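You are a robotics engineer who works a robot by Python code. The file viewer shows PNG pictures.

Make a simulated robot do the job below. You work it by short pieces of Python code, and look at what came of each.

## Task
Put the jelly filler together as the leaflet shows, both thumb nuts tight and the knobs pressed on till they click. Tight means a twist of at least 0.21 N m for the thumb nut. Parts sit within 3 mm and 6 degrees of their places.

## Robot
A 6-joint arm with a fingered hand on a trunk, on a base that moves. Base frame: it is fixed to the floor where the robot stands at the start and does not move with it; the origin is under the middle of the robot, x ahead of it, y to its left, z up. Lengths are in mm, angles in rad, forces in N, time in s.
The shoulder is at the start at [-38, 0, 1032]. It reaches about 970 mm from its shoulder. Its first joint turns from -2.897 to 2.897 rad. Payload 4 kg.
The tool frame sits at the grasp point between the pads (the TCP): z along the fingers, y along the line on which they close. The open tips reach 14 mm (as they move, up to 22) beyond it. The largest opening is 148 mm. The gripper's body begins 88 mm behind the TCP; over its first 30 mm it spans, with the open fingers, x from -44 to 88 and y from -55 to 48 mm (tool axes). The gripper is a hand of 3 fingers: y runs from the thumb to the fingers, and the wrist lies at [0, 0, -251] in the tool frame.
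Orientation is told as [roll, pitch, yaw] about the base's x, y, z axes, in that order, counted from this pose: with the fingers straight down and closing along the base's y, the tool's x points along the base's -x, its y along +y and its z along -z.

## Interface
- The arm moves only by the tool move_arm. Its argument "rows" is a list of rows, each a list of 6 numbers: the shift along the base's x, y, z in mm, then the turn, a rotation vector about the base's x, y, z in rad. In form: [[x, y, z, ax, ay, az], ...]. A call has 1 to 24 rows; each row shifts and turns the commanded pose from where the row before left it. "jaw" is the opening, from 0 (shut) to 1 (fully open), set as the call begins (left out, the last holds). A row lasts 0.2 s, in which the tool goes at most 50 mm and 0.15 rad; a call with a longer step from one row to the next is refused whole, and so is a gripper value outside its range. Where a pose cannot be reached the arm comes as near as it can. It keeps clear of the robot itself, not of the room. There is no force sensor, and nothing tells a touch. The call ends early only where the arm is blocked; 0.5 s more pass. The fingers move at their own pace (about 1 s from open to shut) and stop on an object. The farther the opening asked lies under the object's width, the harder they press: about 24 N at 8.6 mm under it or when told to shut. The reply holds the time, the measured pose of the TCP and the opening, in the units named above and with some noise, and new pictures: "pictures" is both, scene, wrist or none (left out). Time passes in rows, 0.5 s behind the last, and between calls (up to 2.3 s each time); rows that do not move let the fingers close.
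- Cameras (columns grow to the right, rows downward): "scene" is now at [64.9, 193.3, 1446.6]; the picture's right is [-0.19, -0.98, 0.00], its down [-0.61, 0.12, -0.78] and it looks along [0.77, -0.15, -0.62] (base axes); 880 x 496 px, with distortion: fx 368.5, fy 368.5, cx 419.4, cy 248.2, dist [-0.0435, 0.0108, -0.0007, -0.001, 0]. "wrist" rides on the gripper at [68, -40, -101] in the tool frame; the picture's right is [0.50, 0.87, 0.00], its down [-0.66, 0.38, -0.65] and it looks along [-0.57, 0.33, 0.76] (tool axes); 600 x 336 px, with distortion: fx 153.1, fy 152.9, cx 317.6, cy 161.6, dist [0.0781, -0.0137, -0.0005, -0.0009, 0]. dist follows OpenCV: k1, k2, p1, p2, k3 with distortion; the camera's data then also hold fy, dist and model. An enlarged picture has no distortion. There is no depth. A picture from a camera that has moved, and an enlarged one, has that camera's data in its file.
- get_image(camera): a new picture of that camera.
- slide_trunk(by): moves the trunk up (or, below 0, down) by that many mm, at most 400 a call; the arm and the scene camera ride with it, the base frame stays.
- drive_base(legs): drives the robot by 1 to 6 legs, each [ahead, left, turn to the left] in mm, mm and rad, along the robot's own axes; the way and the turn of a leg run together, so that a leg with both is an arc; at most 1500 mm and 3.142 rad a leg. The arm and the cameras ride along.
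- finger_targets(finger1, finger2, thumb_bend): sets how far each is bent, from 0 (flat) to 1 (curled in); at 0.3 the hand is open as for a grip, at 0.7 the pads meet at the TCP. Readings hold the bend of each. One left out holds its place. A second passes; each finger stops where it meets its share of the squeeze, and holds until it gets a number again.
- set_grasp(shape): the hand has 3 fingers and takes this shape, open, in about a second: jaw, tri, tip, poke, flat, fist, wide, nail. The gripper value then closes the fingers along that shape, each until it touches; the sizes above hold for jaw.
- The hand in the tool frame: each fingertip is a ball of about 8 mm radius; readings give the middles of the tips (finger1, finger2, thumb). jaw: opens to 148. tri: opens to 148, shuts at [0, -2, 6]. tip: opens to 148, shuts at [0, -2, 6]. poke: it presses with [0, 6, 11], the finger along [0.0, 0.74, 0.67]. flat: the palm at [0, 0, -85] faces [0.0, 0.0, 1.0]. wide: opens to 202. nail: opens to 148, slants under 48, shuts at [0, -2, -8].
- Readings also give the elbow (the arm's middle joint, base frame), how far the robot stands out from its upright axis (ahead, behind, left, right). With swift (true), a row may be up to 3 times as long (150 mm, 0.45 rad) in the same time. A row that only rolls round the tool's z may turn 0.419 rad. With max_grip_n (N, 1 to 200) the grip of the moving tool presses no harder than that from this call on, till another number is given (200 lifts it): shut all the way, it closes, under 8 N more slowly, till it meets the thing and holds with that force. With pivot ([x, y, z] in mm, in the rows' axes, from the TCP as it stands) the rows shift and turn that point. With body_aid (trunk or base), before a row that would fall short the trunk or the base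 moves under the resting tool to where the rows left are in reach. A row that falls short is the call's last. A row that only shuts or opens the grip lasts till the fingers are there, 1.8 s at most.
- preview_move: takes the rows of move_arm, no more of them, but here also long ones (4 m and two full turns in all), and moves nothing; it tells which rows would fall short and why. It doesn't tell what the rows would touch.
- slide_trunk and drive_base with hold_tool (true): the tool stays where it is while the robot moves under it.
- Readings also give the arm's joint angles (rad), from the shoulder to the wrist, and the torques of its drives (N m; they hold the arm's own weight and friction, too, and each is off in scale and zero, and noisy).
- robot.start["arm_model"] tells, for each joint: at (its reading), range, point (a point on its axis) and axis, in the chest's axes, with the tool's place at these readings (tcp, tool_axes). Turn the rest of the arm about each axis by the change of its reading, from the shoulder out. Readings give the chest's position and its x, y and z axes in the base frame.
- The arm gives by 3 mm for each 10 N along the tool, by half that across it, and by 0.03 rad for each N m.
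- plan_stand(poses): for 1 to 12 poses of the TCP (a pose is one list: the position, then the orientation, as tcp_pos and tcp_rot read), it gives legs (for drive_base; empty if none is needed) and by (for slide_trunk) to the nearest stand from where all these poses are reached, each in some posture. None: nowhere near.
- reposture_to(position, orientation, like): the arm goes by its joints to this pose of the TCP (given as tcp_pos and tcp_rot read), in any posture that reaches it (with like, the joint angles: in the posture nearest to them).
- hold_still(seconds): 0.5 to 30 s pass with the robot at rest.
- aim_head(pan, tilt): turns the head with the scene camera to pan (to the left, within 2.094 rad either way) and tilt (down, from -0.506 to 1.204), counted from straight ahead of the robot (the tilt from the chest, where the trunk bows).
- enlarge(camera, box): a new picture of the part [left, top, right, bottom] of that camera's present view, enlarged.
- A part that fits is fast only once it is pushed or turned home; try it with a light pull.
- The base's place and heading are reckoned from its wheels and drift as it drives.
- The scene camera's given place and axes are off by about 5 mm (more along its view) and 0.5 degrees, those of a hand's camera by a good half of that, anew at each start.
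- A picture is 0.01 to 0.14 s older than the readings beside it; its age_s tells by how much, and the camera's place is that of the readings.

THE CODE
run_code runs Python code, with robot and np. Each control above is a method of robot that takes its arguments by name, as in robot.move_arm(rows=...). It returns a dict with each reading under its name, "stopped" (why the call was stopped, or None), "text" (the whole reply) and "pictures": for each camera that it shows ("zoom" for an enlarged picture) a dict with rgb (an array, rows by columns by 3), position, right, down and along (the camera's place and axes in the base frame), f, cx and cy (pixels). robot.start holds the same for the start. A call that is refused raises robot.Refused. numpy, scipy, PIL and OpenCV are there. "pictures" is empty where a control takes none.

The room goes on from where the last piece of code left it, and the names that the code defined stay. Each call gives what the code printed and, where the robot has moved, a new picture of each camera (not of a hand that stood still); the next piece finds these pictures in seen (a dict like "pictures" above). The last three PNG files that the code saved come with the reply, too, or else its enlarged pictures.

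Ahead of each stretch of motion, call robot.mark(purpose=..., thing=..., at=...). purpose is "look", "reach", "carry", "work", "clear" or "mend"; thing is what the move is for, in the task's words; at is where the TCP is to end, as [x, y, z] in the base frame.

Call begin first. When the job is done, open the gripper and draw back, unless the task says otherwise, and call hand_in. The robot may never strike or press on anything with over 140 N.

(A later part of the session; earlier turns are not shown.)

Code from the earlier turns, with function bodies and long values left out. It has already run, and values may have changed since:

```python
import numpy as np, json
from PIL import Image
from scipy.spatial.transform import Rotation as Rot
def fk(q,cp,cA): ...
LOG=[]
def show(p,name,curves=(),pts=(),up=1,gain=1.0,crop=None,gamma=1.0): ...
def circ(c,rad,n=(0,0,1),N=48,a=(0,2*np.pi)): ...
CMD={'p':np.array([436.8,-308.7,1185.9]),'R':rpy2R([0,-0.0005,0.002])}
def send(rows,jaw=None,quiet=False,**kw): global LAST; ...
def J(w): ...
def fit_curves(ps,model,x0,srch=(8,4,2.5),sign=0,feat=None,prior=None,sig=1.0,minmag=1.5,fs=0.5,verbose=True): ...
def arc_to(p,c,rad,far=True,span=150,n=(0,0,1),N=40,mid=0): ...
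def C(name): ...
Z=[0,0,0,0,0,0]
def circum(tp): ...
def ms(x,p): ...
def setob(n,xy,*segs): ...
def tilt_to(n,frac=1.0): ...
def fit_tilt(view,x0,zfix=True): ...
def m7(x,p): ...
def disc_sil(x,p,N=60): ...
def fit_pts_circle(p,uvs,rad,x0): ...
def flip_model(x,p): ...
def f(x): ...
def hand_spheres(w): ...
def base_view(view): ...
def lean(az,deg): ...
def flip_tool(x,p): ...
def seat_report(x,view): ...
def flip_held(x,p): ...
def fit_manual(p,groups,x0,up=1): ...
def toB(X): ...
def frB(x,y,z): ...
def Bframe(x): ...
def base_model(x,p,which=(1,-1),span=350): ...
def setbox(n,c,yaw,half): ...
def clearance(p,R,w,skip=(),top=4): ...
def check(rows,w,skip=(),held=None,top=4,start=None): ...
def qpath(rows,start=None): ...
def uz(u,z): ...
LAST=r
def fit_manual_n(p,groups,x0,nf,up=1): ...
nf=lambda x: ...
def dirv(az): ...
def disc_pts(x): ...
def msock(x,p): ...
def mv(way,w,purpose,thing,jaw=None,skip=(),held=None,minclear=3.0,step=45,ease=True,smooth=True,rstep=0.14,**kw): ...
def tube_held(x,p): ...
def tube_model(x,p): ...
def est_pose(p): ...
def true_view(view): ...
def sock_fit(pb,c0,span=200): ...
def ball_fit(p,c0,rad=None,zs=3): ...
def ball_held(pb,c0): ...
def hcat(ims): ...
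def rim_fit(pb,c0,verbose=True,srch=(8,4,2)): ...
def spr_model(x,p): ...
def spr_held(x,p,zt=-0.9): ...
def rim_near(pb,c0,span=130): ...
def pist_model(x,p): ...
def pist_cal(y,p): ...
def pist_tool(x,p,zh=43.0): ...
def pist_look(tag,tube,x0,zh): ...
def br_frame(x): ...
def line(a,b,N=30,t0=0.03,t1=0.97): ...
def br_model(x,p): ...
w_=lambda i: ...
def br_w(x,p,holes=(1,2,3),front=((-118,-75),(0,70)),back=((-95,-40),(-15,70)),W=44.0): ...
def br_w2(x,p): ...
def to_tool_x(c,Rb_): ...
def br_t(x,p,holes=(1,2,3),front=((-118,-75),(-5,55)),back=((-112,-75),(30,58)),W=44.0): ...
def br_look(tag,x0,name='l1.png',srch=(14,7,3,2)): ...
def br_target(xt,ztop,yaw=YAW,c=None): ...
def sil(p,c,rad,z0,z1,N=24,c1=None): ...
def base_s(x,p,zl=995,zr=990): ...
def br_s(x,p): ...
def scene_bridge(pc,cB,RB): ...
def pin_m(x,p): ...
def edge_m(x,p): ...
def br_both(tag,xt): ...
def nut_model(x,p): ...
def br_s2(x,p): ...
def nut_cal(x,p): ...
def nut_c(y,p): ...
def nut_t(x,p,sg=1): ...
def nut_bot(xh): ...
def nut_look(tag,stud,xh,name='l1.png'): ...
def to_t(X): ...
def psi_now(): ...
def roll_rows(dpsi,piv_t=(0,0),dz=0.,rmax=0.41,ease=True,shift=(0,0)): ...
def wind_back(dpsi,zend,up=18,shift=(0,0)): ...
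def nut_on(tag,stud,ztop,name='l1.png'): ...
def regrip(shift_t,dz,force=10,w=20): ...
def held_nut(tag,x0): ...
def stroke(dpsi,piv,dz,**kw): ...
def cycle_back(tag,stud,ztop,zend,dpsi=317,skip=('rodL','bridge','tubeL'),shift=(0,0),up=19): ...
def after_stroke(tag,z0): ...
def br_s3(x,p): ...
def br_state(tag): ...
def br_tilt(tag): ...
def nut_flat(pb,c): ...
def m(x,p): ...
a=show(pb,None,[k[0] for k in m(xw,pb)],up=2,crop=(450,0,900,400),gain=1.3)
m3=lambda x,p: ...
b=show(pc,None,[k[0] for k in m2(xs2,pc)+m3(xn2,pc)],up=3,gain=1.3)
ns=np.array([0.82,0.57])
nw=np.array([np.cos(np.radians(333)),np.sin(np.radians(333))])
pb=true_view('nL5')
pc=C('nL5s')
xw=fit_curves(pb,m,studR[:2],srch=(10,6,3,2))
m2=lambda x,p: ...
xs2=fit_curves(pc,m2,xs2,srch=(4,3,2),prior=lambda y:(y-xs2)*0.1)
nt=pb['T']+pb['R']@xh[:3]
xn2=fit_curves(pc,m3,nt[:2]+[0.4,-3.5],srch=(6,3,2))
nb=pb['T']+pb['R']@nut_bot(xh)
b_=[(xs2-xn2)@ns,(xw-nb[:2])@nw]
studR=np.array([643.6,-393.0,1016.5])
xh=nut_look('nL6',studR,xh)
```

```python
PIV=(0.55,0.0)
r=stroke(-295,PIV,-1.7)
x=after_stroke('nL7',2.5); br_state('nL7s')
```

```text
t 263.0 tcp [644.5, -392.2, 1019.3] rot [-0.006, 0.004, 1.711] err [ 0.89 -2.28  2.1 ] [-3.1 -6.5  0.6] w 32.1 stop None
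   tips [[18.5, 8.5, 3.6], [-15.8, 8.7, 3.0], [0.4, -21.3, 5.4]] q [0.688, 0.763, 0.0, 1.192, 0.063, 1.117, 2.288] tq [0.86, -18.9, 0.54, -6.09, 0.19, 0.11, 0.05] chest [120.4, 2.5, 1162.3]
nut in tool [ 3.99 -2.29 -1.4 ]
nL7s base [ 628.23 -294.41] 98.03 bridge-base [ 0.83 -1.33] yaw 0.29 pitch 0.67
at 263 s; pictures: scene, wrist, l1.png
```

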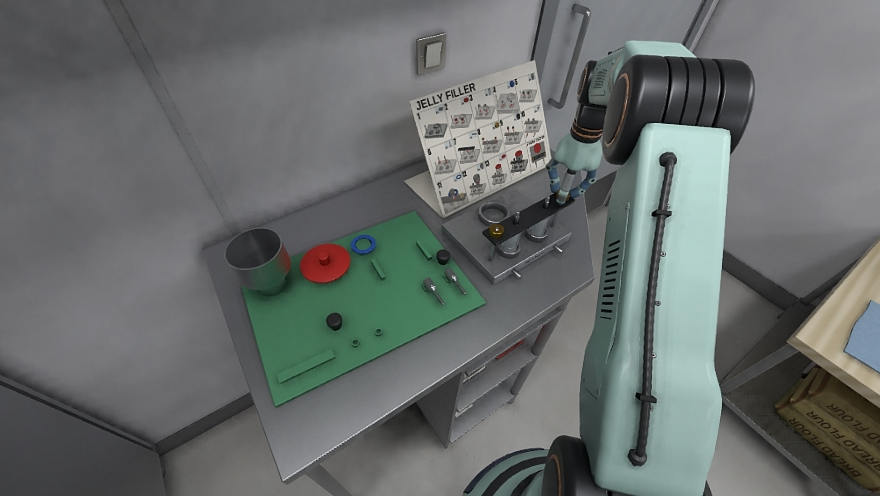

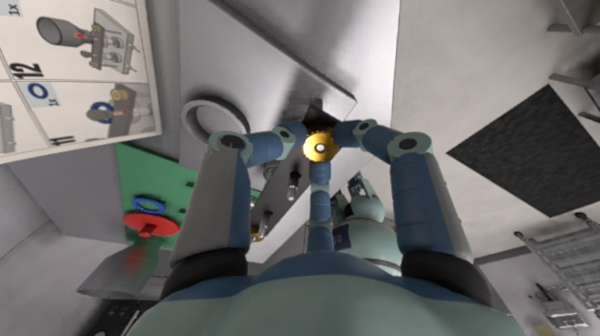

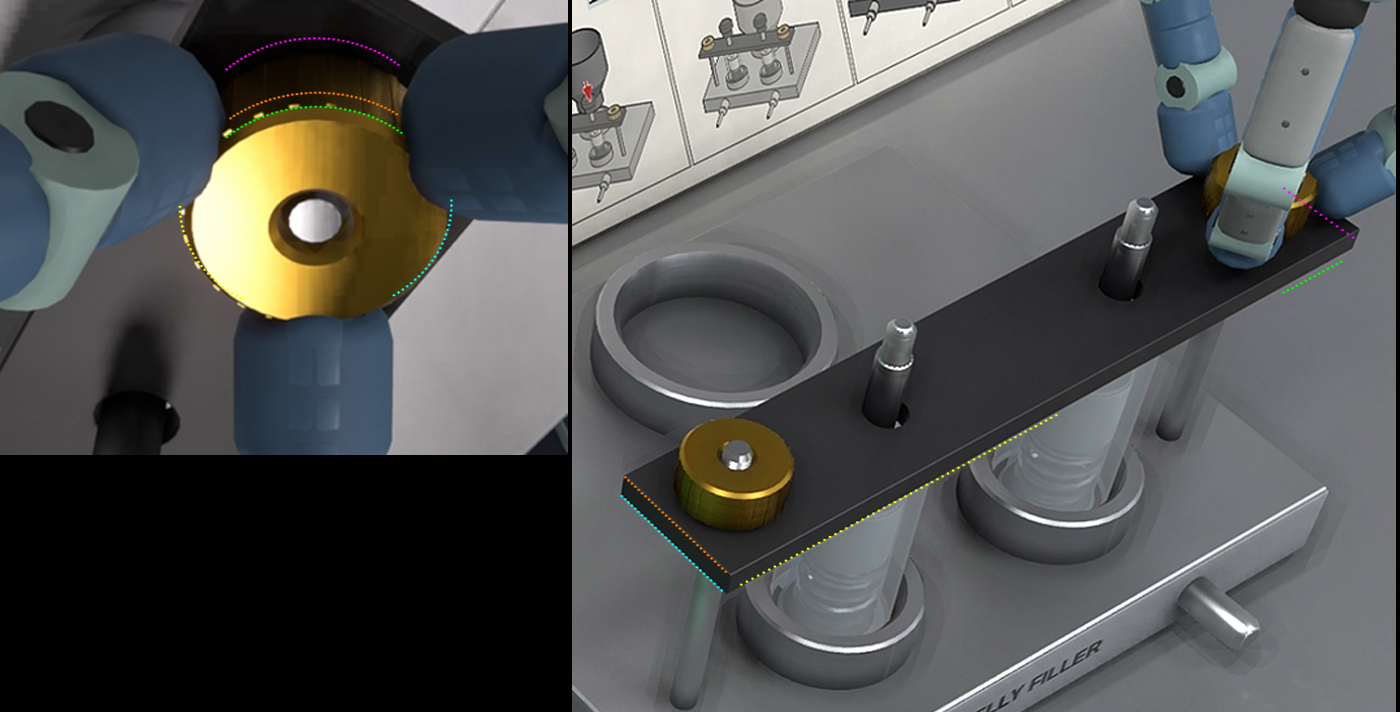

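```python
PIV=(0.5,-0.6); SK=('rodR','bridge','tubeR')
xn=cycle_back('nL8',studR,1017.4,1018.3,dpsi=295,skip=SK,shift=(-0.6,1.0),up=19)
cur=br_tilt('nL7s')
```

```text
clear: [(0.7, 'prodR', 'f1', 10), (74.1, 'sockR', 'f2', 15), (79.4, 'prodL', 'f1', 10), (84.5, 'tubeL', 'f2', 0)]
Traceback (most recent call last):
  File "code180", line 2, in <module>
    xn=cycle_back('nL8',studR,1017.4,1018.3,dpsi=295,skip=SK,shift=(-0.6,1.0),up=19)
  File "code162", line 3, in cycle_back
    c_=check(rows,40,skip=skip); assert c_>1
                                        ^^^^
AssertionError
at 263 s; pictures: none, as the robot has not moved
```

```python
xn=cycle_back('nL8',studR,1017.4,1018.3,dpsi=295,skip=SK,shift=(-0.6,1.0),up=22)
cur=br_tilt('nL7s')
```

```text
clear: [(3.0, 'prodR', 'f1', 10), (74.1, 'sockR', 'f2', 15), (80.5, 'prodL', 'f1', 10), (84.6, 'tubeL', 'f2', 0)]
t 267.4 tcp [643.3, -390.4, 1019.0] rot [0.0, 0.001, 0.578] err [-0.47 -1.84  0.7 ] [-0.5  0.8  2. ] w 39.4 stop None
   tips [[24.1, 13.9, 5.6], [-24.7, 13.8, 5.8], [0.1, -28.4, 5.4]] q [0.684, 0.764, 0.0, 1.187, 0.058, 1.126, -2.854] tq [0.92, -21.42, 0.46, -7.02, -0.09, -0.1, 0.11] chest [120.5, 2.5, 1162.3]
  fit [ 644.03 -392.65 1015.97] n 152 / 168 med 0.21 inl 0.81
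nut top [ 644.03 -392.65 1015.97] T [ 643.45 -390.16 1018.68] in tool [ 0.88 -2.4   2.72]
nL7s along -0.59 z left/right stud 999.49 1004.04
at 267 s; pictures: scene, wrist, l1.png
```

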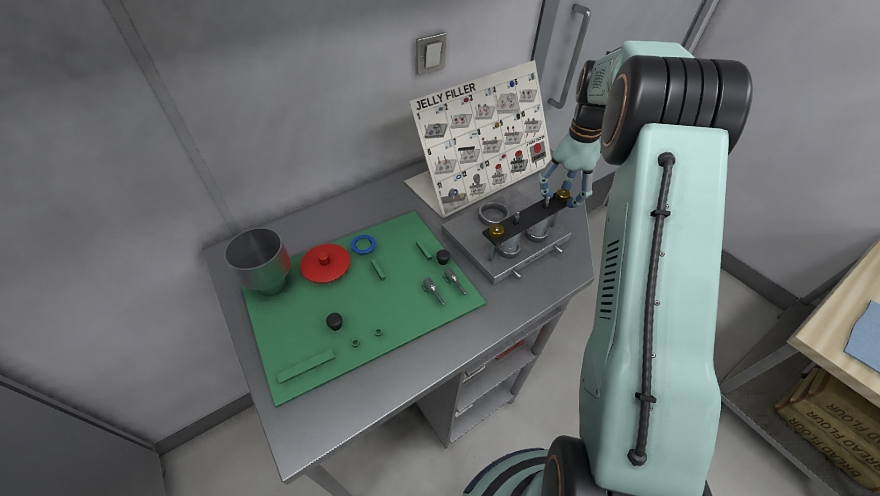

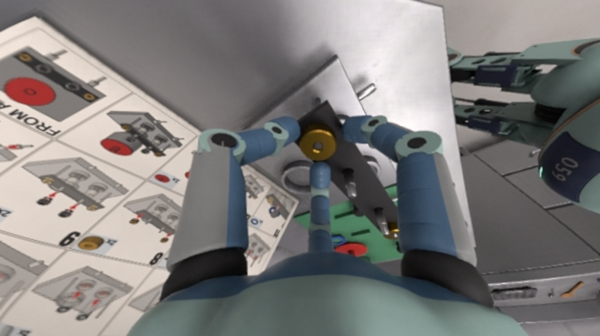

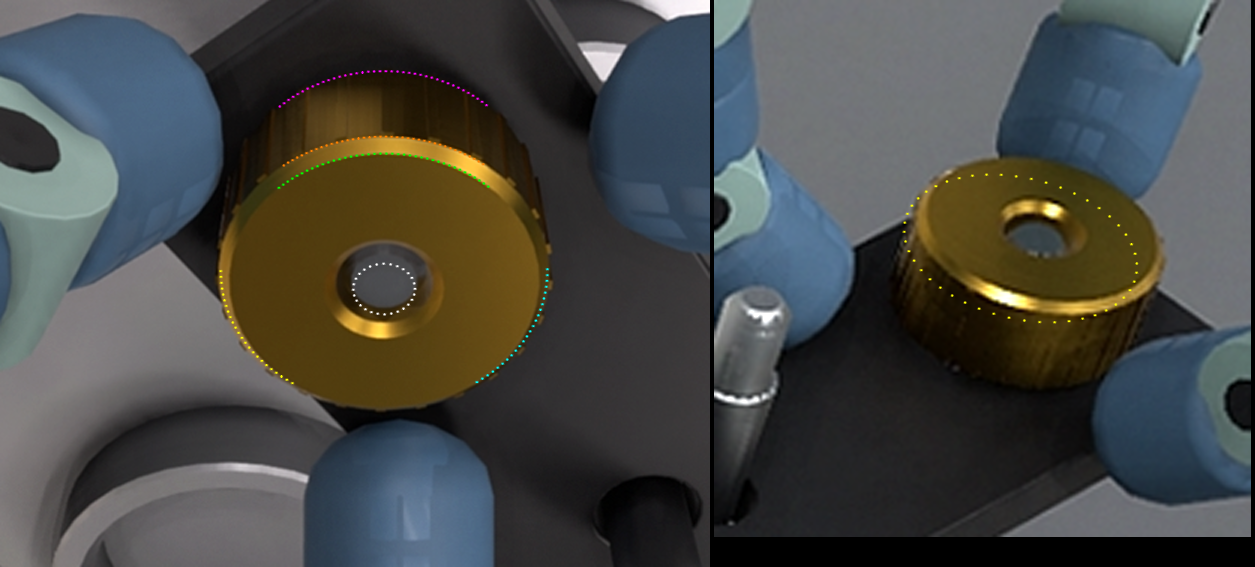

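```python
c0=regrip((0,0),0,force=12,w=18)
PIV=tuple(0.5*(c0+np.array([0.9,-2.2]))); print(PIV)
r=stroke(-295,PIV,-0.9)
x=after_stroke('nL9',1.5); cur=br_tilt('nL9s')
```

```text
t 268.5 tcp [642.9, -390.9, 1018.9] rot [0.0, 0.002, 0.577] err [-0.87 -2.34  0.6 ] [-1.1  1.7  1. ] w 26.6 stop None
   tips [[16.5, 10.3, 6.2], [-16.0, 9.0, 4.9], [0.1, -23.3, 6.1]] q [0.684, 0.763, 0.0, 1.187, 0.058, 1.126, -2.852] tq [0.27, -21.33, 0.93, -7.15, 0.13, 0.01, 0.11] chest [120.5, 2.3, 1162.3]
grip centre (array([ 0.75, -2.81]), np.float64(20.49608238938677))
(np.float64(0.8242836328314719), np.float64(-2.5070908207867895))
t 271.8 tcp [640.7, -392.3, 1018.0] rot [-0.002, 0.002, 1.71] err [-1.15 -1.66  0.6 ] [-1.7 -2.3 -0.4] w 27.0 stop None
   tips [[15.6, 9.9, 4.6], [-13.7, 9.2, 5.3], [0.4, -20.5, 4.9]] q [0.689, 0.763, 0.0, 1.196, 0.063, 1.115, 2.288] tq [-0.66, -20.98, 0.59, -7.04, 0.47, 0.13, 0.11] chest [120.3, 2.3, 1162.3]
nut in tool [ 0.35 -1.72  2.31]
nL9s along -0.64 z left/right stud 999.55 1003.03
at 272 s; pictures: scene, wrist, l1.png
```

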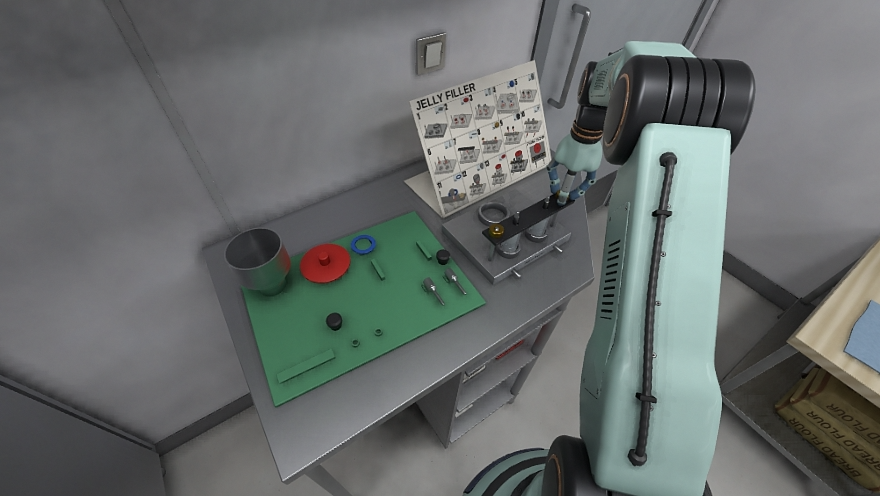

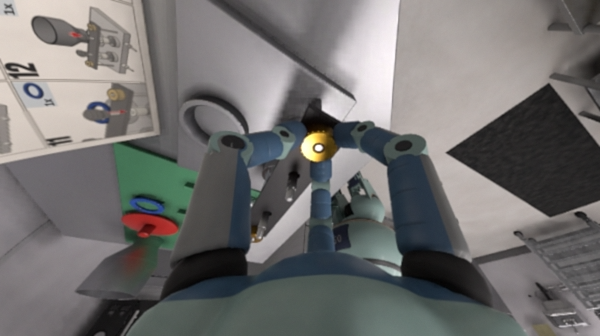

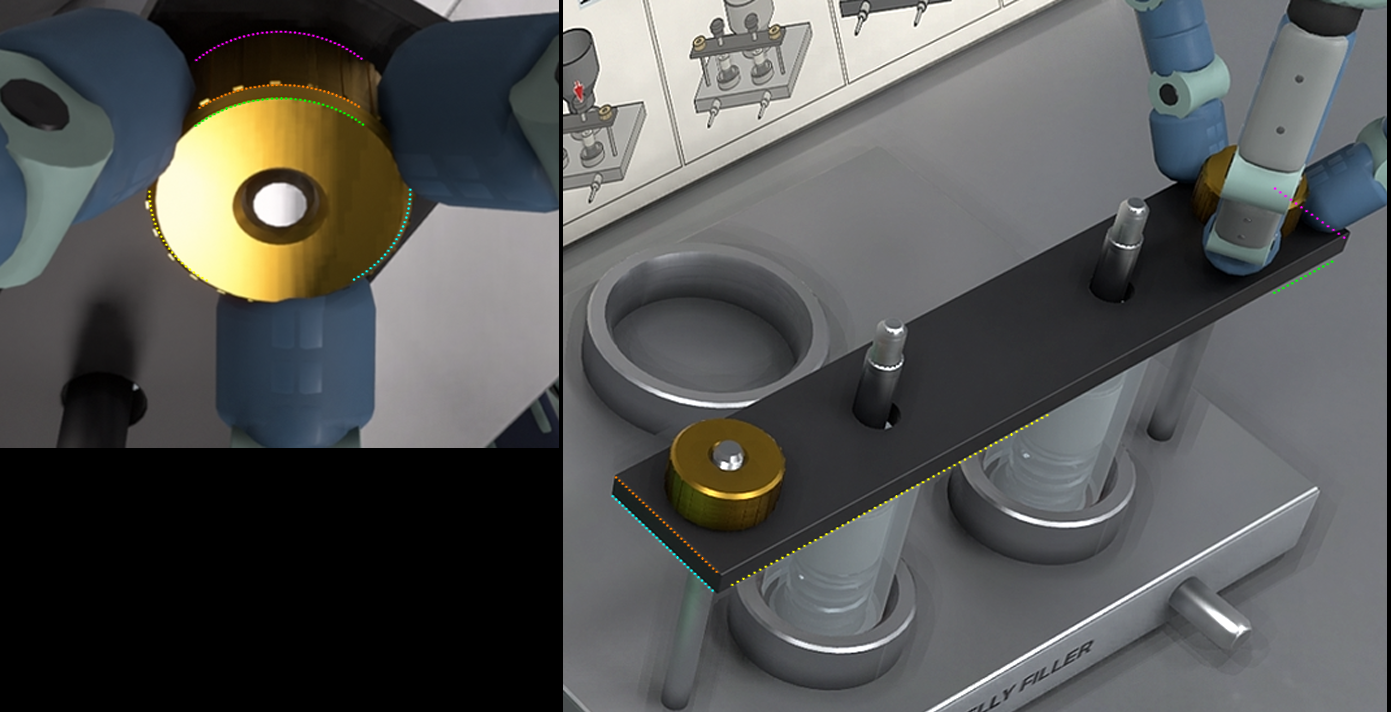

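```python
PIV=(0.5,-2.0)
xn=cycle_back('nL10',studR,1016.0,1017.3,dpsi=295,skip=SK,up=22)
def auto_grip(tag,ztop_true,zt_want=1.2,force=12,w=18,want=(0.3,-2.0)):
    pb=true_view(tag); rel=(xn-pb['T'])@pb['R']
    sh=np.array(rel[:2])-want; sh=sh*0.7 if np.linalg.norm(sh)>1.5 else np.zeros(2)
    dz=(ztop_true+zt_want)-pb['T'][2]; dz=0.8*dz if abs(dz)>1.0 else 0
    print('shift',sh,'dz',dz); c0=regrip(sh,dz,force=force,w=w); x,pt=held_nut(tag+'g',1.5); return tuple(0.5*(c0+x[:2]))
PIV=auto_grip('nL10',1016.6); print(PIV)
r=stroke(-295,PIV,-0.9)
x=after_stroke('nL11',2); cur=br_tilt('nL11s')
```

```text
clear: [(3.4, 'prodR', 'f1', 10), (73.1, 'sockR', 'f2', 15), (81.1, 'prodL', 'f1', 10), (85.5, 'tubeL', 'f2', 0)]
t 276.2 tcp [643.3, -391.8, 1016.8] rot [-0.001, -0.004, 0.583] err [ 0.07 -2.89 -0.5 ] [ 1.4 -3.9  7. ] w 40.7 stop None
   tips [[24.9, 14.8, 6.8], [-24.0, 14.2, 6.2], [0.0, -28.0, 5.7]] q [0.686, 0.764, 0.0, 1.189, 0.065, 1.122, -2.864] tq [1.02, -20.72, 0.81, -6.98, 0.0, -0.06, 0.1] chest [120.5, 2.6, 1162.3]
  fit [ 643.94 -393.02 1015.47] n 151 / 168 med 0.18 inl 0.84
nut top [ 643.94 -393.02 1015.47] T [ 643.52 -390.83 1017.55] in tool [ 0.86 -2.06  2.08]
shift [0. 0.] dz 0
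t 277.1 tcp [643.7, -392.2, 1016.7] rot [0.0, -0.005, 0.581] err [ 0.47 -3.29 -0.6 ] [ 2.7 -4.2  5. ] w 29.1 stop None
   tips [[16.8, 10.5, 5.7], [-16.1, 9.1, 4.8], [0.5, -21.7, 5.7]] q [0.686, 0.766, 0.0, 1.189, 0.063, 1.121, -2.862] tq [1.0, -20.81, 0.82, -6.67, -0.16, 0.17, 0.1] chest [120.6, 2.5, 1162.3]
grip centre (array([ 0.84, -1.64]), np.float64(20.057849139228058))
nut in tool [ 0.92 -1.81  1.93]
(np.float64(0.8771755075444267), np.float64(-1.72517396163986))
t 280.4 tcp [641.5, -391.8, 1016.7] rot [-0.002, 0.001, 1.716] err [-0.1  -1.59  0.3 ] [-0.7 -2.1  5.6] w 29.2 stop None
   tips [[16.8, 10.5, 5.7], [-15.2, 7.9, 3.8], [1.0, -20.8, 5.5]] q [0.689, 0.764, 0.0, 1.194, 0.063, 1.117, 2.281] tq [1.27, -20.44, 0.53, -7.0, -0.23, -0.05, 0.1] chest [120.4, 2.7, 1162.3]
nut in tool [ 0.92 -1.37  2.72]
nL11s along -0.6 z left/right stud 999.72 1003.05
at 280 s; pictures: scene, wrist, l1.png
```

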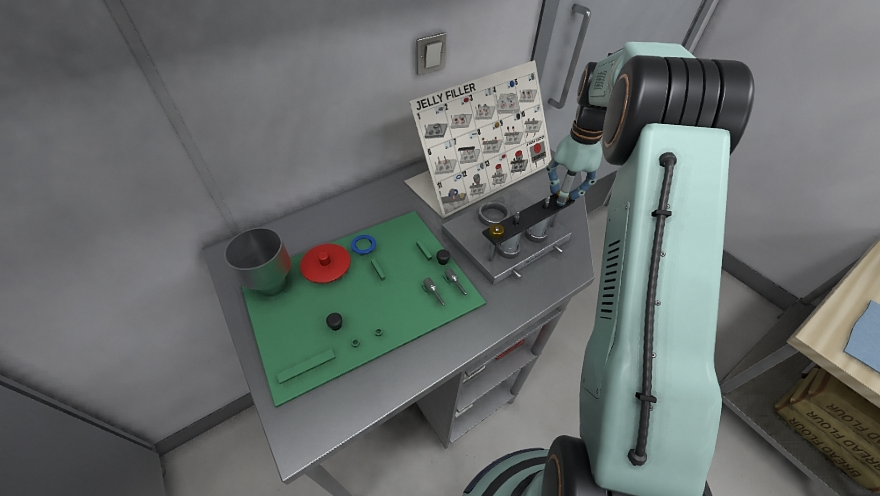

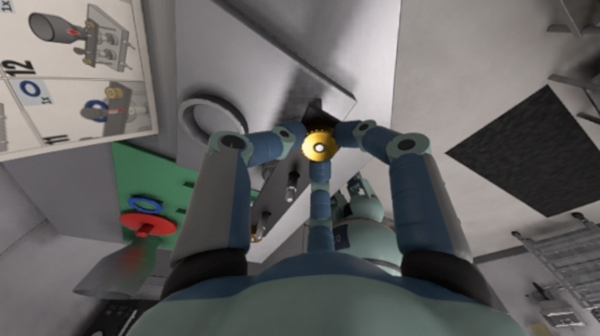

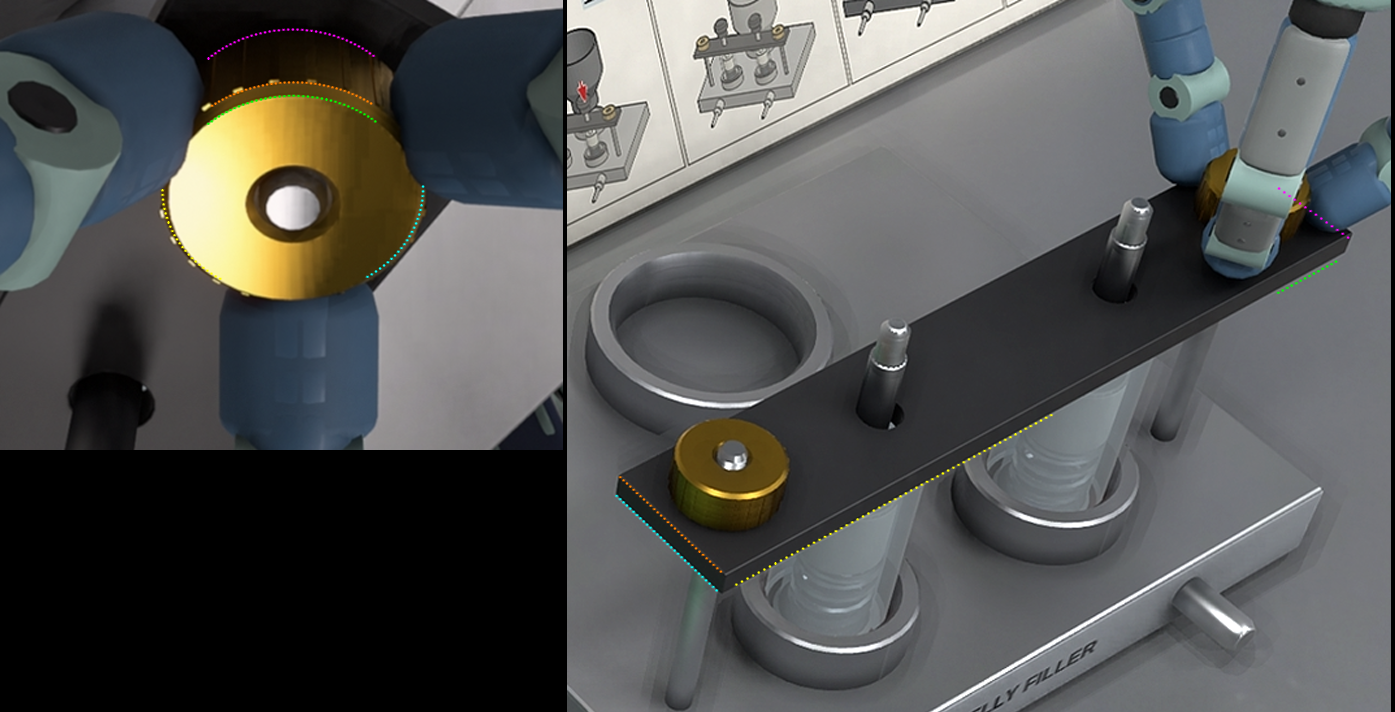

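```python
PIV=(0.8,-1.5)
xn=cycle_back('nL12',studR,1015.0,1016.8,dpsi=295,skip=SK,up=23)
PIV=auto_grip('nL12',1015.6); print(PIV)
r=stroke(-295,PIV,-0.9)
x=after_stroke('nL13',2); cur=br_tilt('nL13s')
```

```text
clear: [(3.7, 'prodR', 'f1', 10), (72.6, 'sockR', 'f2', 15), (81.4, 'prodL', 'f1', 10), (84.8, 'tubeL', 'f2', 0)]
t 284.8 tcp [643.4, -392.1, 1016.7] rot [0.002, -0.005, 0.582] err [ 0.35 -3.   -0.1 ] [ 4.4 -3.1  6. ] w 40.9 stop None
   tips [[24.3, 13.8, 6.1], [-24.5, 14.6, 5.2], [0.1, -28.2, 5.1]] q [0.686, 0.768, 0.0, 1.185, 0.065, 1.122, -2.866] tq [1.05, -20.58, 0.45, -6.58, 0.0, -0.1, 0.12] chest [120.5, 2.5, 1162.3]
  fit [ 644.52 -393.03 1014.35] n 146 / 168 med 0.18 inl 0.82
nut top [ 644.52 -393.03 1014.35] T [ 644.36 -391.4  1016.89] in tool [ 0.77 -1.45  2.54]
shift [0. 0.] dz 0
t 285.7 tcp [642.4, -390.8, 1016.6] rot [-0.001, -0.004, 0.58] err [-0.65 -1.7  -0.2 ] [ 1.3 -3.9  4. ] w 30.5 stop None
   tips [[17.4, 10.2, 5.1], [-16.1, 9.1, 4.1], [0.6, -22.0, 5.5]] q [0.688, 0.766, 0.0, 1.189, 0.063, 1.121, -2.862] tq [-0.04, -20.06, 0.59, -7.45, 0.22, 0.02, 0.1] chest [120.2, 2.4, 1162.3]
grip centre (array([ 1.02, -1.74]), np.float64(20.2658505098937))
nut in tool [ 0.42 -2.    1.51]
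(np.float64(0.722909374866001), np.float64(-1.8698875864641131))
t 289.0 tcp [641.0, -392.8, 1016.0] rot [-0.003, -0.002, 1.715] err [-0.51 -2.2   0.1 ] [ 2.4 -2.7  4.6] w 29.3 stop None
   tips [[16.6, 8.7, 5.1], [-14.9, 9.1, 4.2], [0.6, -22.0, 5.5]] q [0.691, 0.764, 0.0, 1.196, 0.065, 1.115, 2.281] tq [-0.03, -20.4, 0.4, -6.37, 0.3, 0.49, 0.19] chest [120.5, 2.2, 1162.3]
nut in tool [ 1.03 -2.58  1.37]
nL13s along -0.55 z left/right stud 999.78 1001.79
at 289 s; pictures: scene, wrist, l1.png
```

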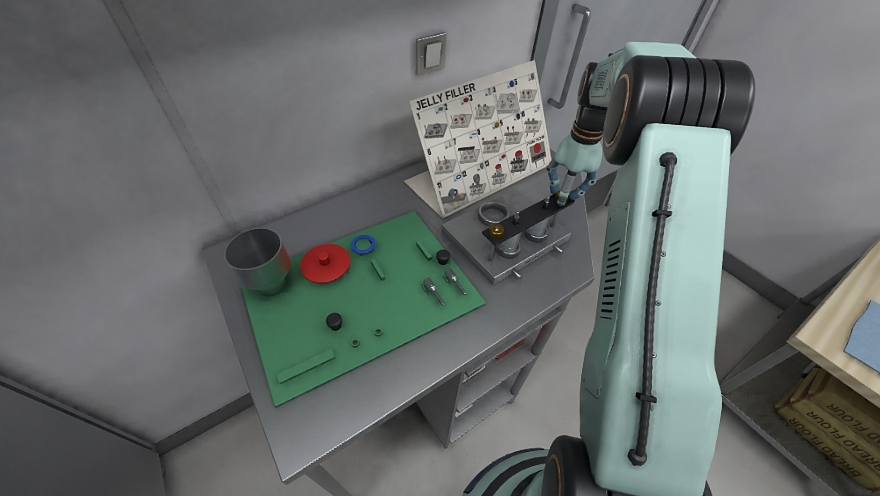

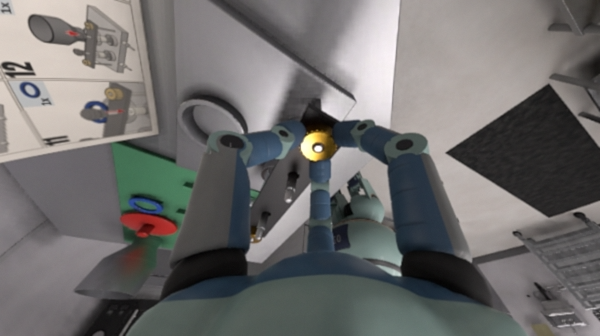

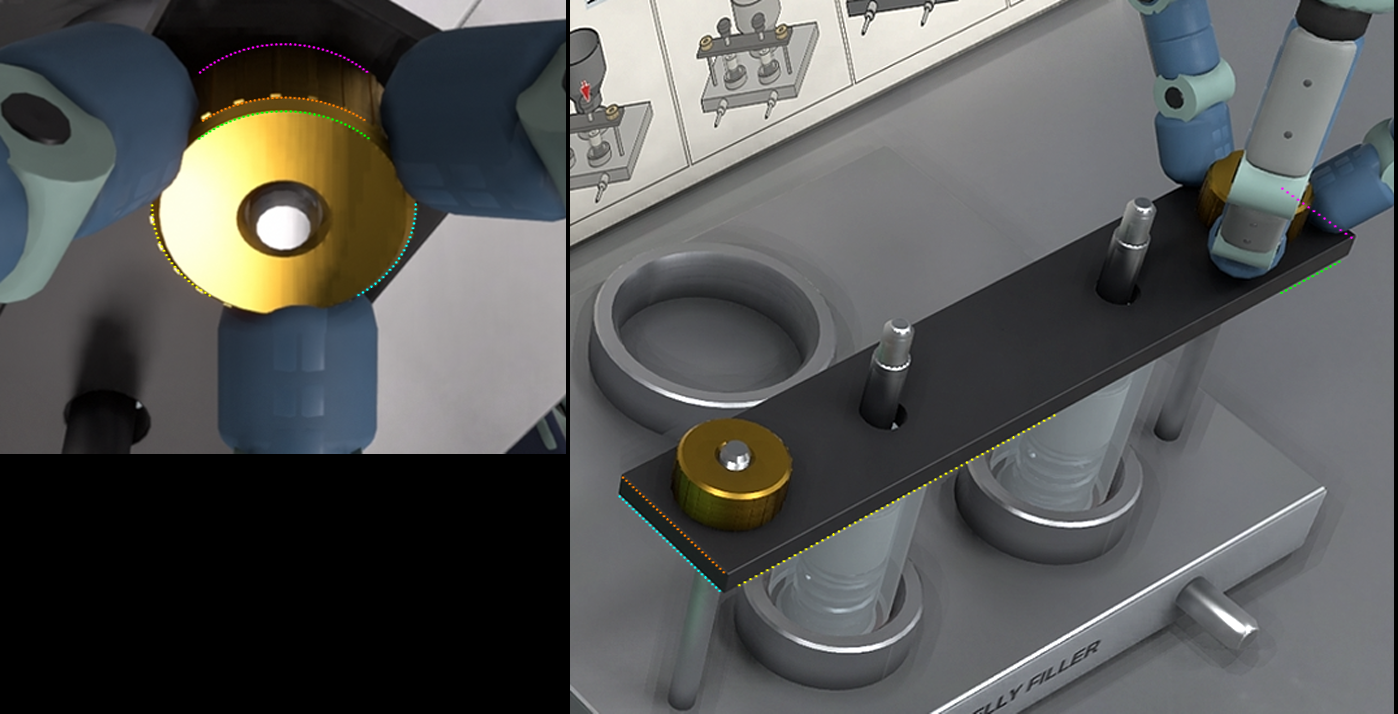

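```python
PIV=(0.8,-2.1)
xn=cycle_back('nL14',studR,1014.0,1016.3,dpsi=295,skip=SK,up=23)
PIV=auto_grip('nL14',1014.7,force=16,w=14); print(PIV)
r=stroke(-125,PIV,-0.4)
x=after_stroke('nL15',2); cur=br_tilt('nL15s')
def tq7(n=6):
    """wrist roll torque from picture calls (the robot stands still)"""
    out=[]
    for i in range(n):
        r_=robot.get_image(camera='wrist')
        if 'joint torques' in r_: out.append(r_['joint torques'][6])
    return out
print(tq7())
```

```text
clear: [(3.3, 'prodR', 'f1', 10), (72.1, 'sockR', 'f2', 15), (81.3, 'prodL', 'f1', 10), (84.9, 'tubeL', 'f2', 0)]
t 293.4 tcp [643.7, -390.1, 1017.3] rot [-0.001, -0.001, 0.587] err [ 0.47 -1.2   1.  ] [-0.3 -1.4 11. ] w 40.2 stop None
   tips [[24.3, 14.0, 6.5], [-24.2, 13.6, 6.1], [0.6, -27.6, 5.2]] q [0.686, 0.766, 0.0, 1.189, 0.061, 1.119, -2.868] tq [0.64, -20.67, 0.74, -7.29, -0.08, -0.13, 0.11] chest [120.6, 2.5, 1162.3]
  fit [ 643.76 -392.67 1013.41] n 144 / 168 med 0.21 inl 0.82
nut top [ 643.76 -392.67 1013.41] T [ 643.83 -390.72 1016.68] in tool [ 1.14 -1.59  3.28]
shift [0. 0.] dz 0
t 294.5 tcp [645.3, -392.7, 1016.6] rot [-0.003, -0.001, 0.585] err [ 2.07 -3.8   0.3 ] [-2.  -2.5  9. ] w 25.0 stop None
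   tips [[17.1, 10.4, 6.3], [-16.2, 8.7, 4.8], [0.6, -21.0, 6.4]] q [0.686, 0.766, 0.0, 1.189, 0.061, 1.117, -2.864] tq [0.47, -20.34, 0.67, -6.29, 0.03, 0.45, 0.12] chest [120.6, 2.4, 1162.3]
grip centre (array([ 1.  , -1.17]), np.float64(19.830321184365186))
nut in tool [-1.72  0.16  5.97]
(np.float64(-0.3621900866143174), np.float64(-0.506205108352973))
t 296.3 tcp [645.2, -394.3, 1017.5] rot [0.004, -0.001, -1.599] err [ 0.87 -5.51  1.6 ] [-1.1 -4.   6.7] w 22.1 stop None
   tips [[15.2, 8.4, 5.1], [-14.8, 8.3, 4.9], [0.1, -18.0, 4.5]] q [0.686, 0.771, 0.0, 1.18, 0.059, 1.121, -0.682] tq [-3.34, -18.3, 0.44, -4.09, 1.45, 1.83, 0.11] chest [119.8, 1.2, 1163.0]
nut in tool [ 0.81 -0.88  1.82]
nL15s along -0.56 z left/right stud 999.92 1001.45
[]
at 296 s; pictures: scene, wrist, l1.png
```

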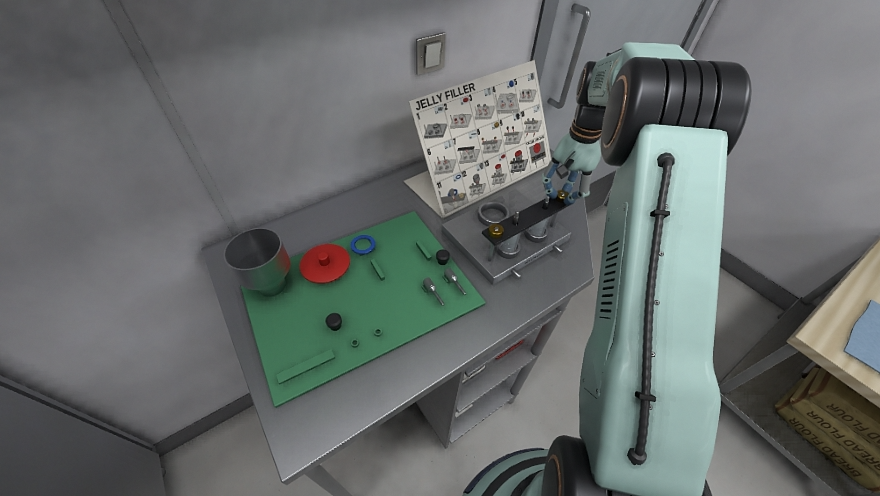

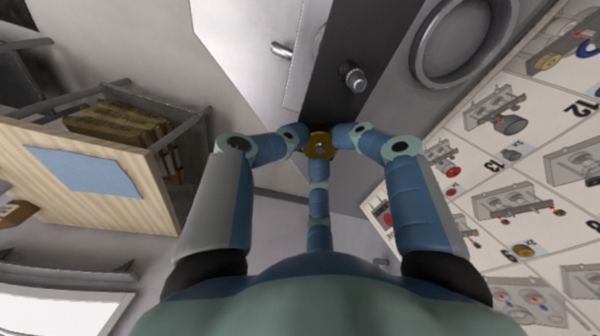

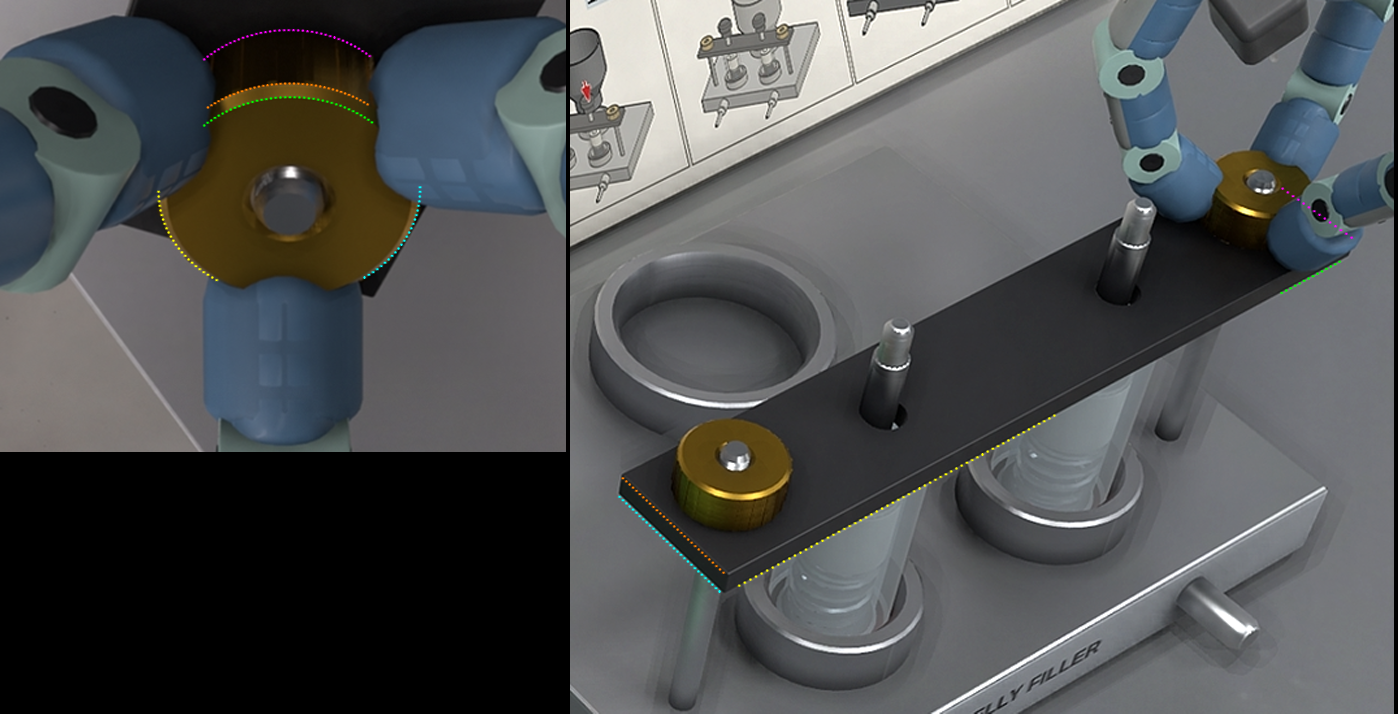

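```python
def jac(q):
    cp=np.array(LAST['chest position']); cA=np.array(LAST['chest axes']); T0,R0,_=fk(q,cp,cA); Jm=[]
    for i in range(7):
        q1=np.array(q,float); q1[i]+=1e-5; T1,R1,_=fk(q1,cp,cA); Jm.append(np.r_[(T1-T0)/1e-5/1000,Rot.from_matrix(R1@R0.T).as_rotvec()/1e-5])
    return np.array(Jm)
def ext_force(tq,tq0,q):
    """force on the tool (N) and twist about z, from the drives' torques"""
    Jm=jac(q)[:,[0,1,2,5]]; wt=1/np.array([0.5,0.45,1e3,0.25,0.07,0.06,0.03])
    f=np.linalg.lstsq(Jm*wt[:,None],-(np.array(tq)-tq0)*wt,rcond=None)[0]; return f
TQR=np.array([0.5,-20.9,0.6,-6.95,-0.06,-0.06,0.09]); TQL=np.array([0.3,-15.9,0.55,-6.4,-0.08,-0.06,0.09])
for e in LOG[-12:]:
    r_=e['r']; print(r_['time_s'],ext_force(r_['joint torques'],TQR,r_['joint angles']).round(2),(np.array(r_['tcp_pos'])-e['p']).round(1))
```

```text
267.4 [ 0.05  0.26 -0.49  0.02] [-0.5 -1.8  0.7]
268.5 [-0.28 -0.75 -0.78  0.02] [-0.9 -2.3  0.6]
271.8 [-0.92 -2.17 -0.51  0.02] [-1.1 -1.7  0.6]
276.2 [-0.08 -0.06  0.1   0.01] [ 0.1 -2.9 -0.5]
277.1 [ 1.02 -0.21 -0.16  0.01] [ 0.5 -3.3 -0.6]
280.4 [0.54 0.63 0.25 0.01] [-0.1 -1.6  0.3]
284.8 [-0.13  0.04  0.86  0.03] [ 0.3 -3.  -0.1]
285.7 [-0.63 -1.01 -0.04  0.01] [-0.7 -1.7 -0.2]
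289.0 [ 0.75 -2.42 -0.07  0.1 ] [-0.5 -2.2  0.1]
293.4 [-0.17  0.32 -0.09  0.02] [ 0.5 -1.2  1. ]
294.5 [ 1.33 -1.53  0.14  0.03] [ 2.1 -3.8  0.3]
296.3 [ 1.43 -9.78  1.93  0.02] [ 0.9 -5.5  1.6]
at 296 s; pictures: none, as the robot has not moved
```

```python
def stroke2(dpsi,piv,dz,pre=(0,0,0),rmax=0.41):
    rows=roll_rows(dpsi,piv,dz,rmax=rmax)
    if np.linalg.norm(pre)>0: rows=[list(map(float,np.r_[pre,0,0,0]))]+rows
    robot.mark(purpose='work',thing='thumb nut',at=list(map(float,CMD['p']+np.sum(np.array(rows)[:,:3],0))))
    r=send(rows,pictures='none'); print('force, twist',ext_force(r['joint torques'],TQR if CMD['p'][1]<-300 else TQL,r['joint angles']).round(2),circum(r['fingertips'])); return r
r=stroke2(-100,(0.7,-1.0),-0.3,pre=(0.4,-2.6,-0.3))
x=after_stroke('nL16',2); cur=br_tilt('nL16s')
```

```text
t 298.1 tcp [640.0, -393.0, 1016.3] rot [-0.002, -0.006, 2.942] err [-2.86 -1.51  1.  ] [3.2 5.5 9.8] w 21.0 stop None
   tips [[17.4, 6.5, 6.9], [-11.2, 7.8, 3.9], [0.2, -15.4, 3.9]] q [0.689, 0.771, 0.0, 1.183, 0.059, 1.127, 1.059] tq [-1.59, -19.79, 0.5, -8.02, 0.95, -1.12, 0.15] chest [120.7, 2.7, 1163.8]
force, twist [-5.99 -0.41  2.43  0.06] (array([2.79, 0.27]), np.float64(15.884387158988693))
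nut in tool [2.5  0.35 3.59]
nL16s along -0.4 z left/right stud 1000.45 1001.28
at 299 s; pictures: scene, wrist, l1.png
```

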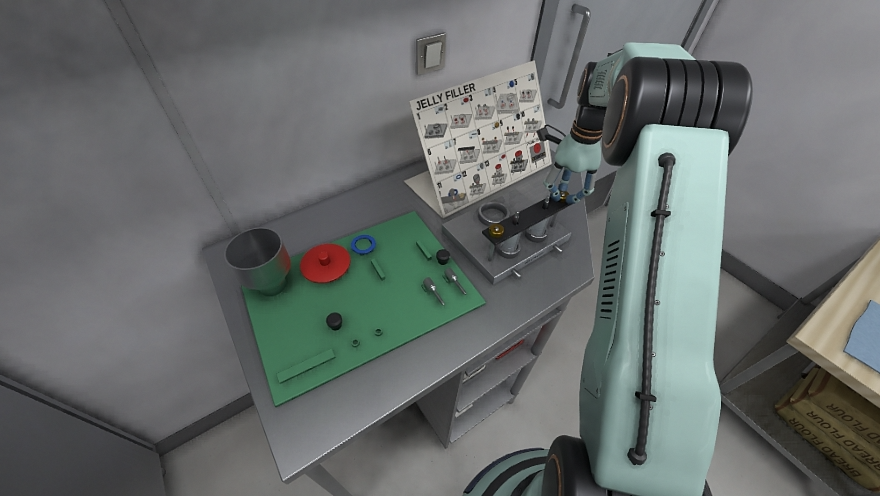

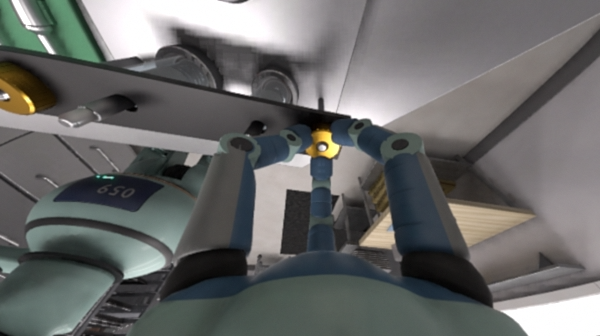

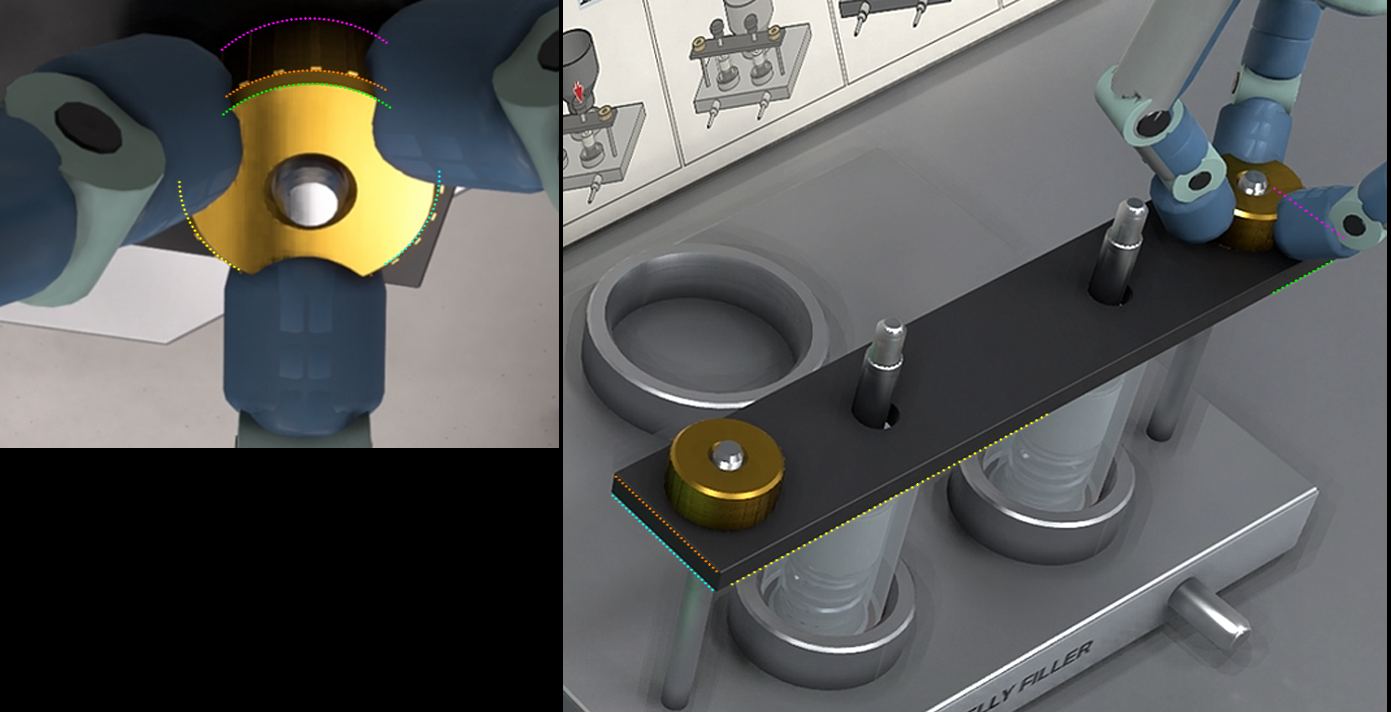

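```python
print(psi_now(),CMD['p'])
# centre the hand again: the nut should land at (0.5,-2) in the tool, as in the earlier cycles (commanded xy then 643.2,-388.9 at psi=33)
PIV=(0.0,0.0)
rows=wind_back(225,1014.6,up=24,shift=(0,0)); end=CMD['p']+np.sum(np.array(rows)[:,:3],0)
rows=wind_back(225,1014.6,up=24,shift=np.array([643.2,-388.9])-end[:2])
print(np.round(rows,2)); check(rows,36,skip=SK)
```

```text
167.9999999999996 [ 642.86 -391.49 1015.3 ]
[[  0.     0.    13.2    0.     0.     0.  ]
 [  0.01   0.09  10.8    0.     0.     0.14]
 [  0.04   0.27   0.     0.     0.     0.41]
 [  0.04   0.27   0.     0.     0.     0.41]
 [  0.04   0.27   0.     0.     0.     0.41]
 [  0.04   0.27   0.     0.     0.     0.41]
 [  0.04   0.27   0.     0.     0.     0.41]
 [  0.04   0.27   0.     0.     0.     0.41]
 [  0.04   0.27   0.     0.     0.     0.41]
 [  0.04   0.27   0.     0.     0.     0.41]
 [  0.04   0.27   0.     0.     0.     0.41]
 [  0.01   0.09 -12.     0.     0.     0.14]
 [  0.     0.   -12.7    0.     0.     0.  ]]
clear: [(4.1, 'prodR', 'f1', 7), (70.5, 'sockR', 'f2', 12), (80.5, 'prodL', 'th', 0), (85.8, 'tubeL', 'f2', 12)]
at 299 s; pictures: none, as the robot has not moved
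```

```python
robot.mark(purpose='work',thing='thumb nut',at=list(map(float,CMD['p']+np.sum(np.array(rows)[:,:3],0))))
r=send([Z]+rows,jaw=J(38),pictures='none')
xn=nut_on('nL17',studR,1013.0)
print(ext_force(r['joint torques'],TQR,r['joint angles']))
```

```text
t 302.4 tcp [644.1, -390.3, 1014.6] rot [0.001, -0.002, 0.586] err [ 0.9 -1.4  0. ] [ 1.9 -1.1 10. ] w 39.1 stop None
   tips [[23.7, 14.3, 6.0], [-22.7, 13.7, 5.2], [-0.6, -26.5, 6.5]] q [0.684, 0.771, 0.0, 1.185, 0.063, 1.121, -2.864] tq [1.1, -20.03, 0.43, -7.17, -0.21, 0.02, 0.1] chest [120.3, 2.1, 1162.5]
  fit [ 643.74 -392.25 1012.36] n 147 / 168 med 0.19 inl 0.83
nut top [ 643.74 -392.25 1012.36] T [ 644.31 -390.25 1014.77] in tool [ 1.58 -1.35  2.41]
[0.63 0.41 0.23 0.01]
at 302 s; pictures: scene, wrist, l1.png
```

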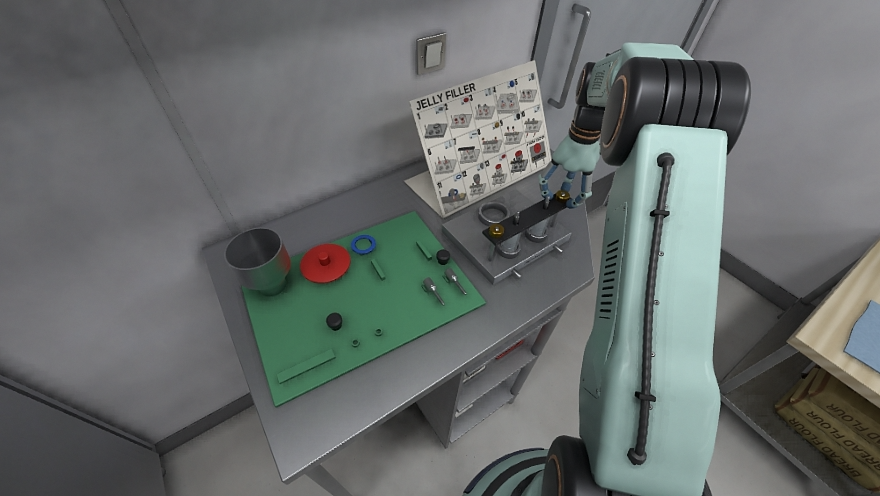

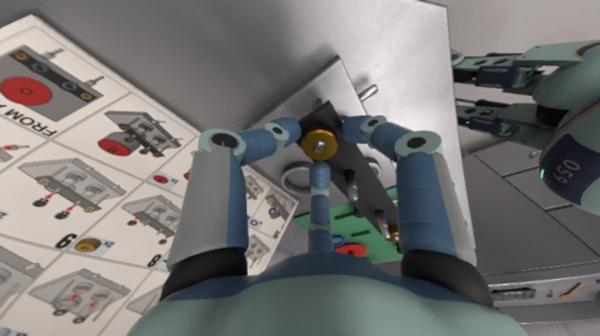

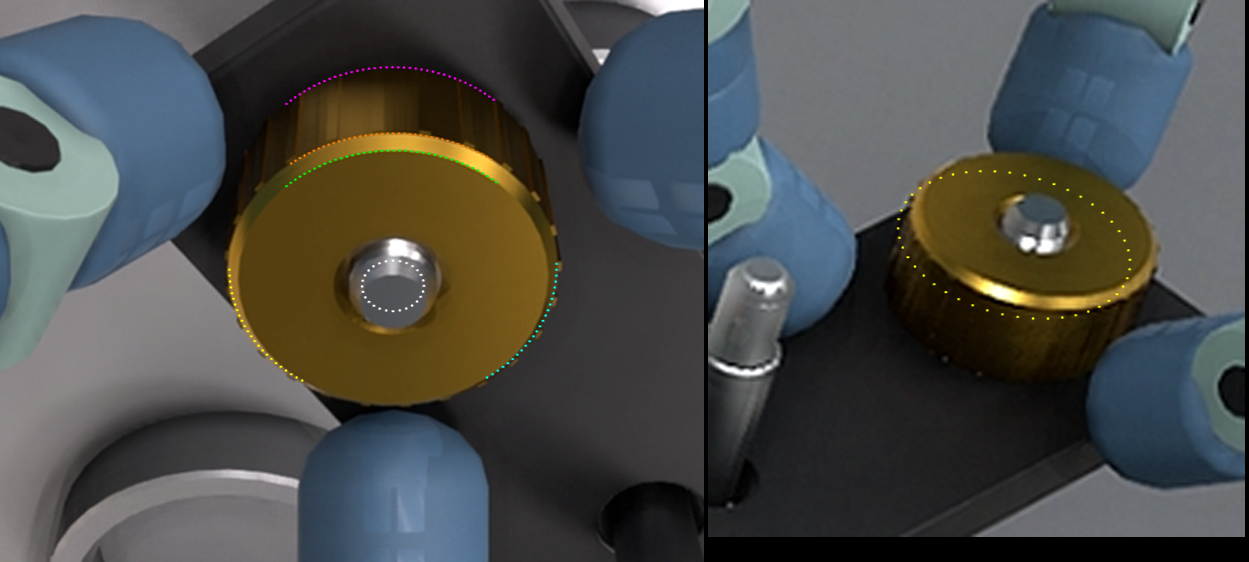

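```python
c0=regrip((0.5,0.3),-1.5,force=14,w=16)
x,pt=held_nut('nL18',1.0); print(ext_force(LAST['joint torques'],TQR,LAST['joint angles']))
show(pt,'l1.png',[c[0] for c in nut_t(np.r_[x,0,0],pt)],up=1.3)
```

```text
t 303.3 tcp [644.5, -392.2, 1014.4] rot [0.001, 0.0, 0.586] err [ 1.88 -3.28  1.3 ] [ 0.8  0.5 10. ] w 29.7 stop None
   tips [[14.1, 7.7, 2.7], [-13.7, 8.0, 1.8], [-0.3, -18.5, 4.1]] q [0.686, 0.771, 0.0, 1.19, 0.061, 1.115, -2.864] tq [0.24, -19.16, 0.55, -6.61, 0.03, -0.1, 0.12] chest [120.4, 2.3, 1162.5]
grip centre (array([ 0.1 , -1.66]), np.float64(16.843542416286038))
nut in tool [ 0.55 -1.61  1.5 ]
[-0.4  -0.11  2.13  0.03]
at 303 s; pictures: scene, wrist, l1.png
```

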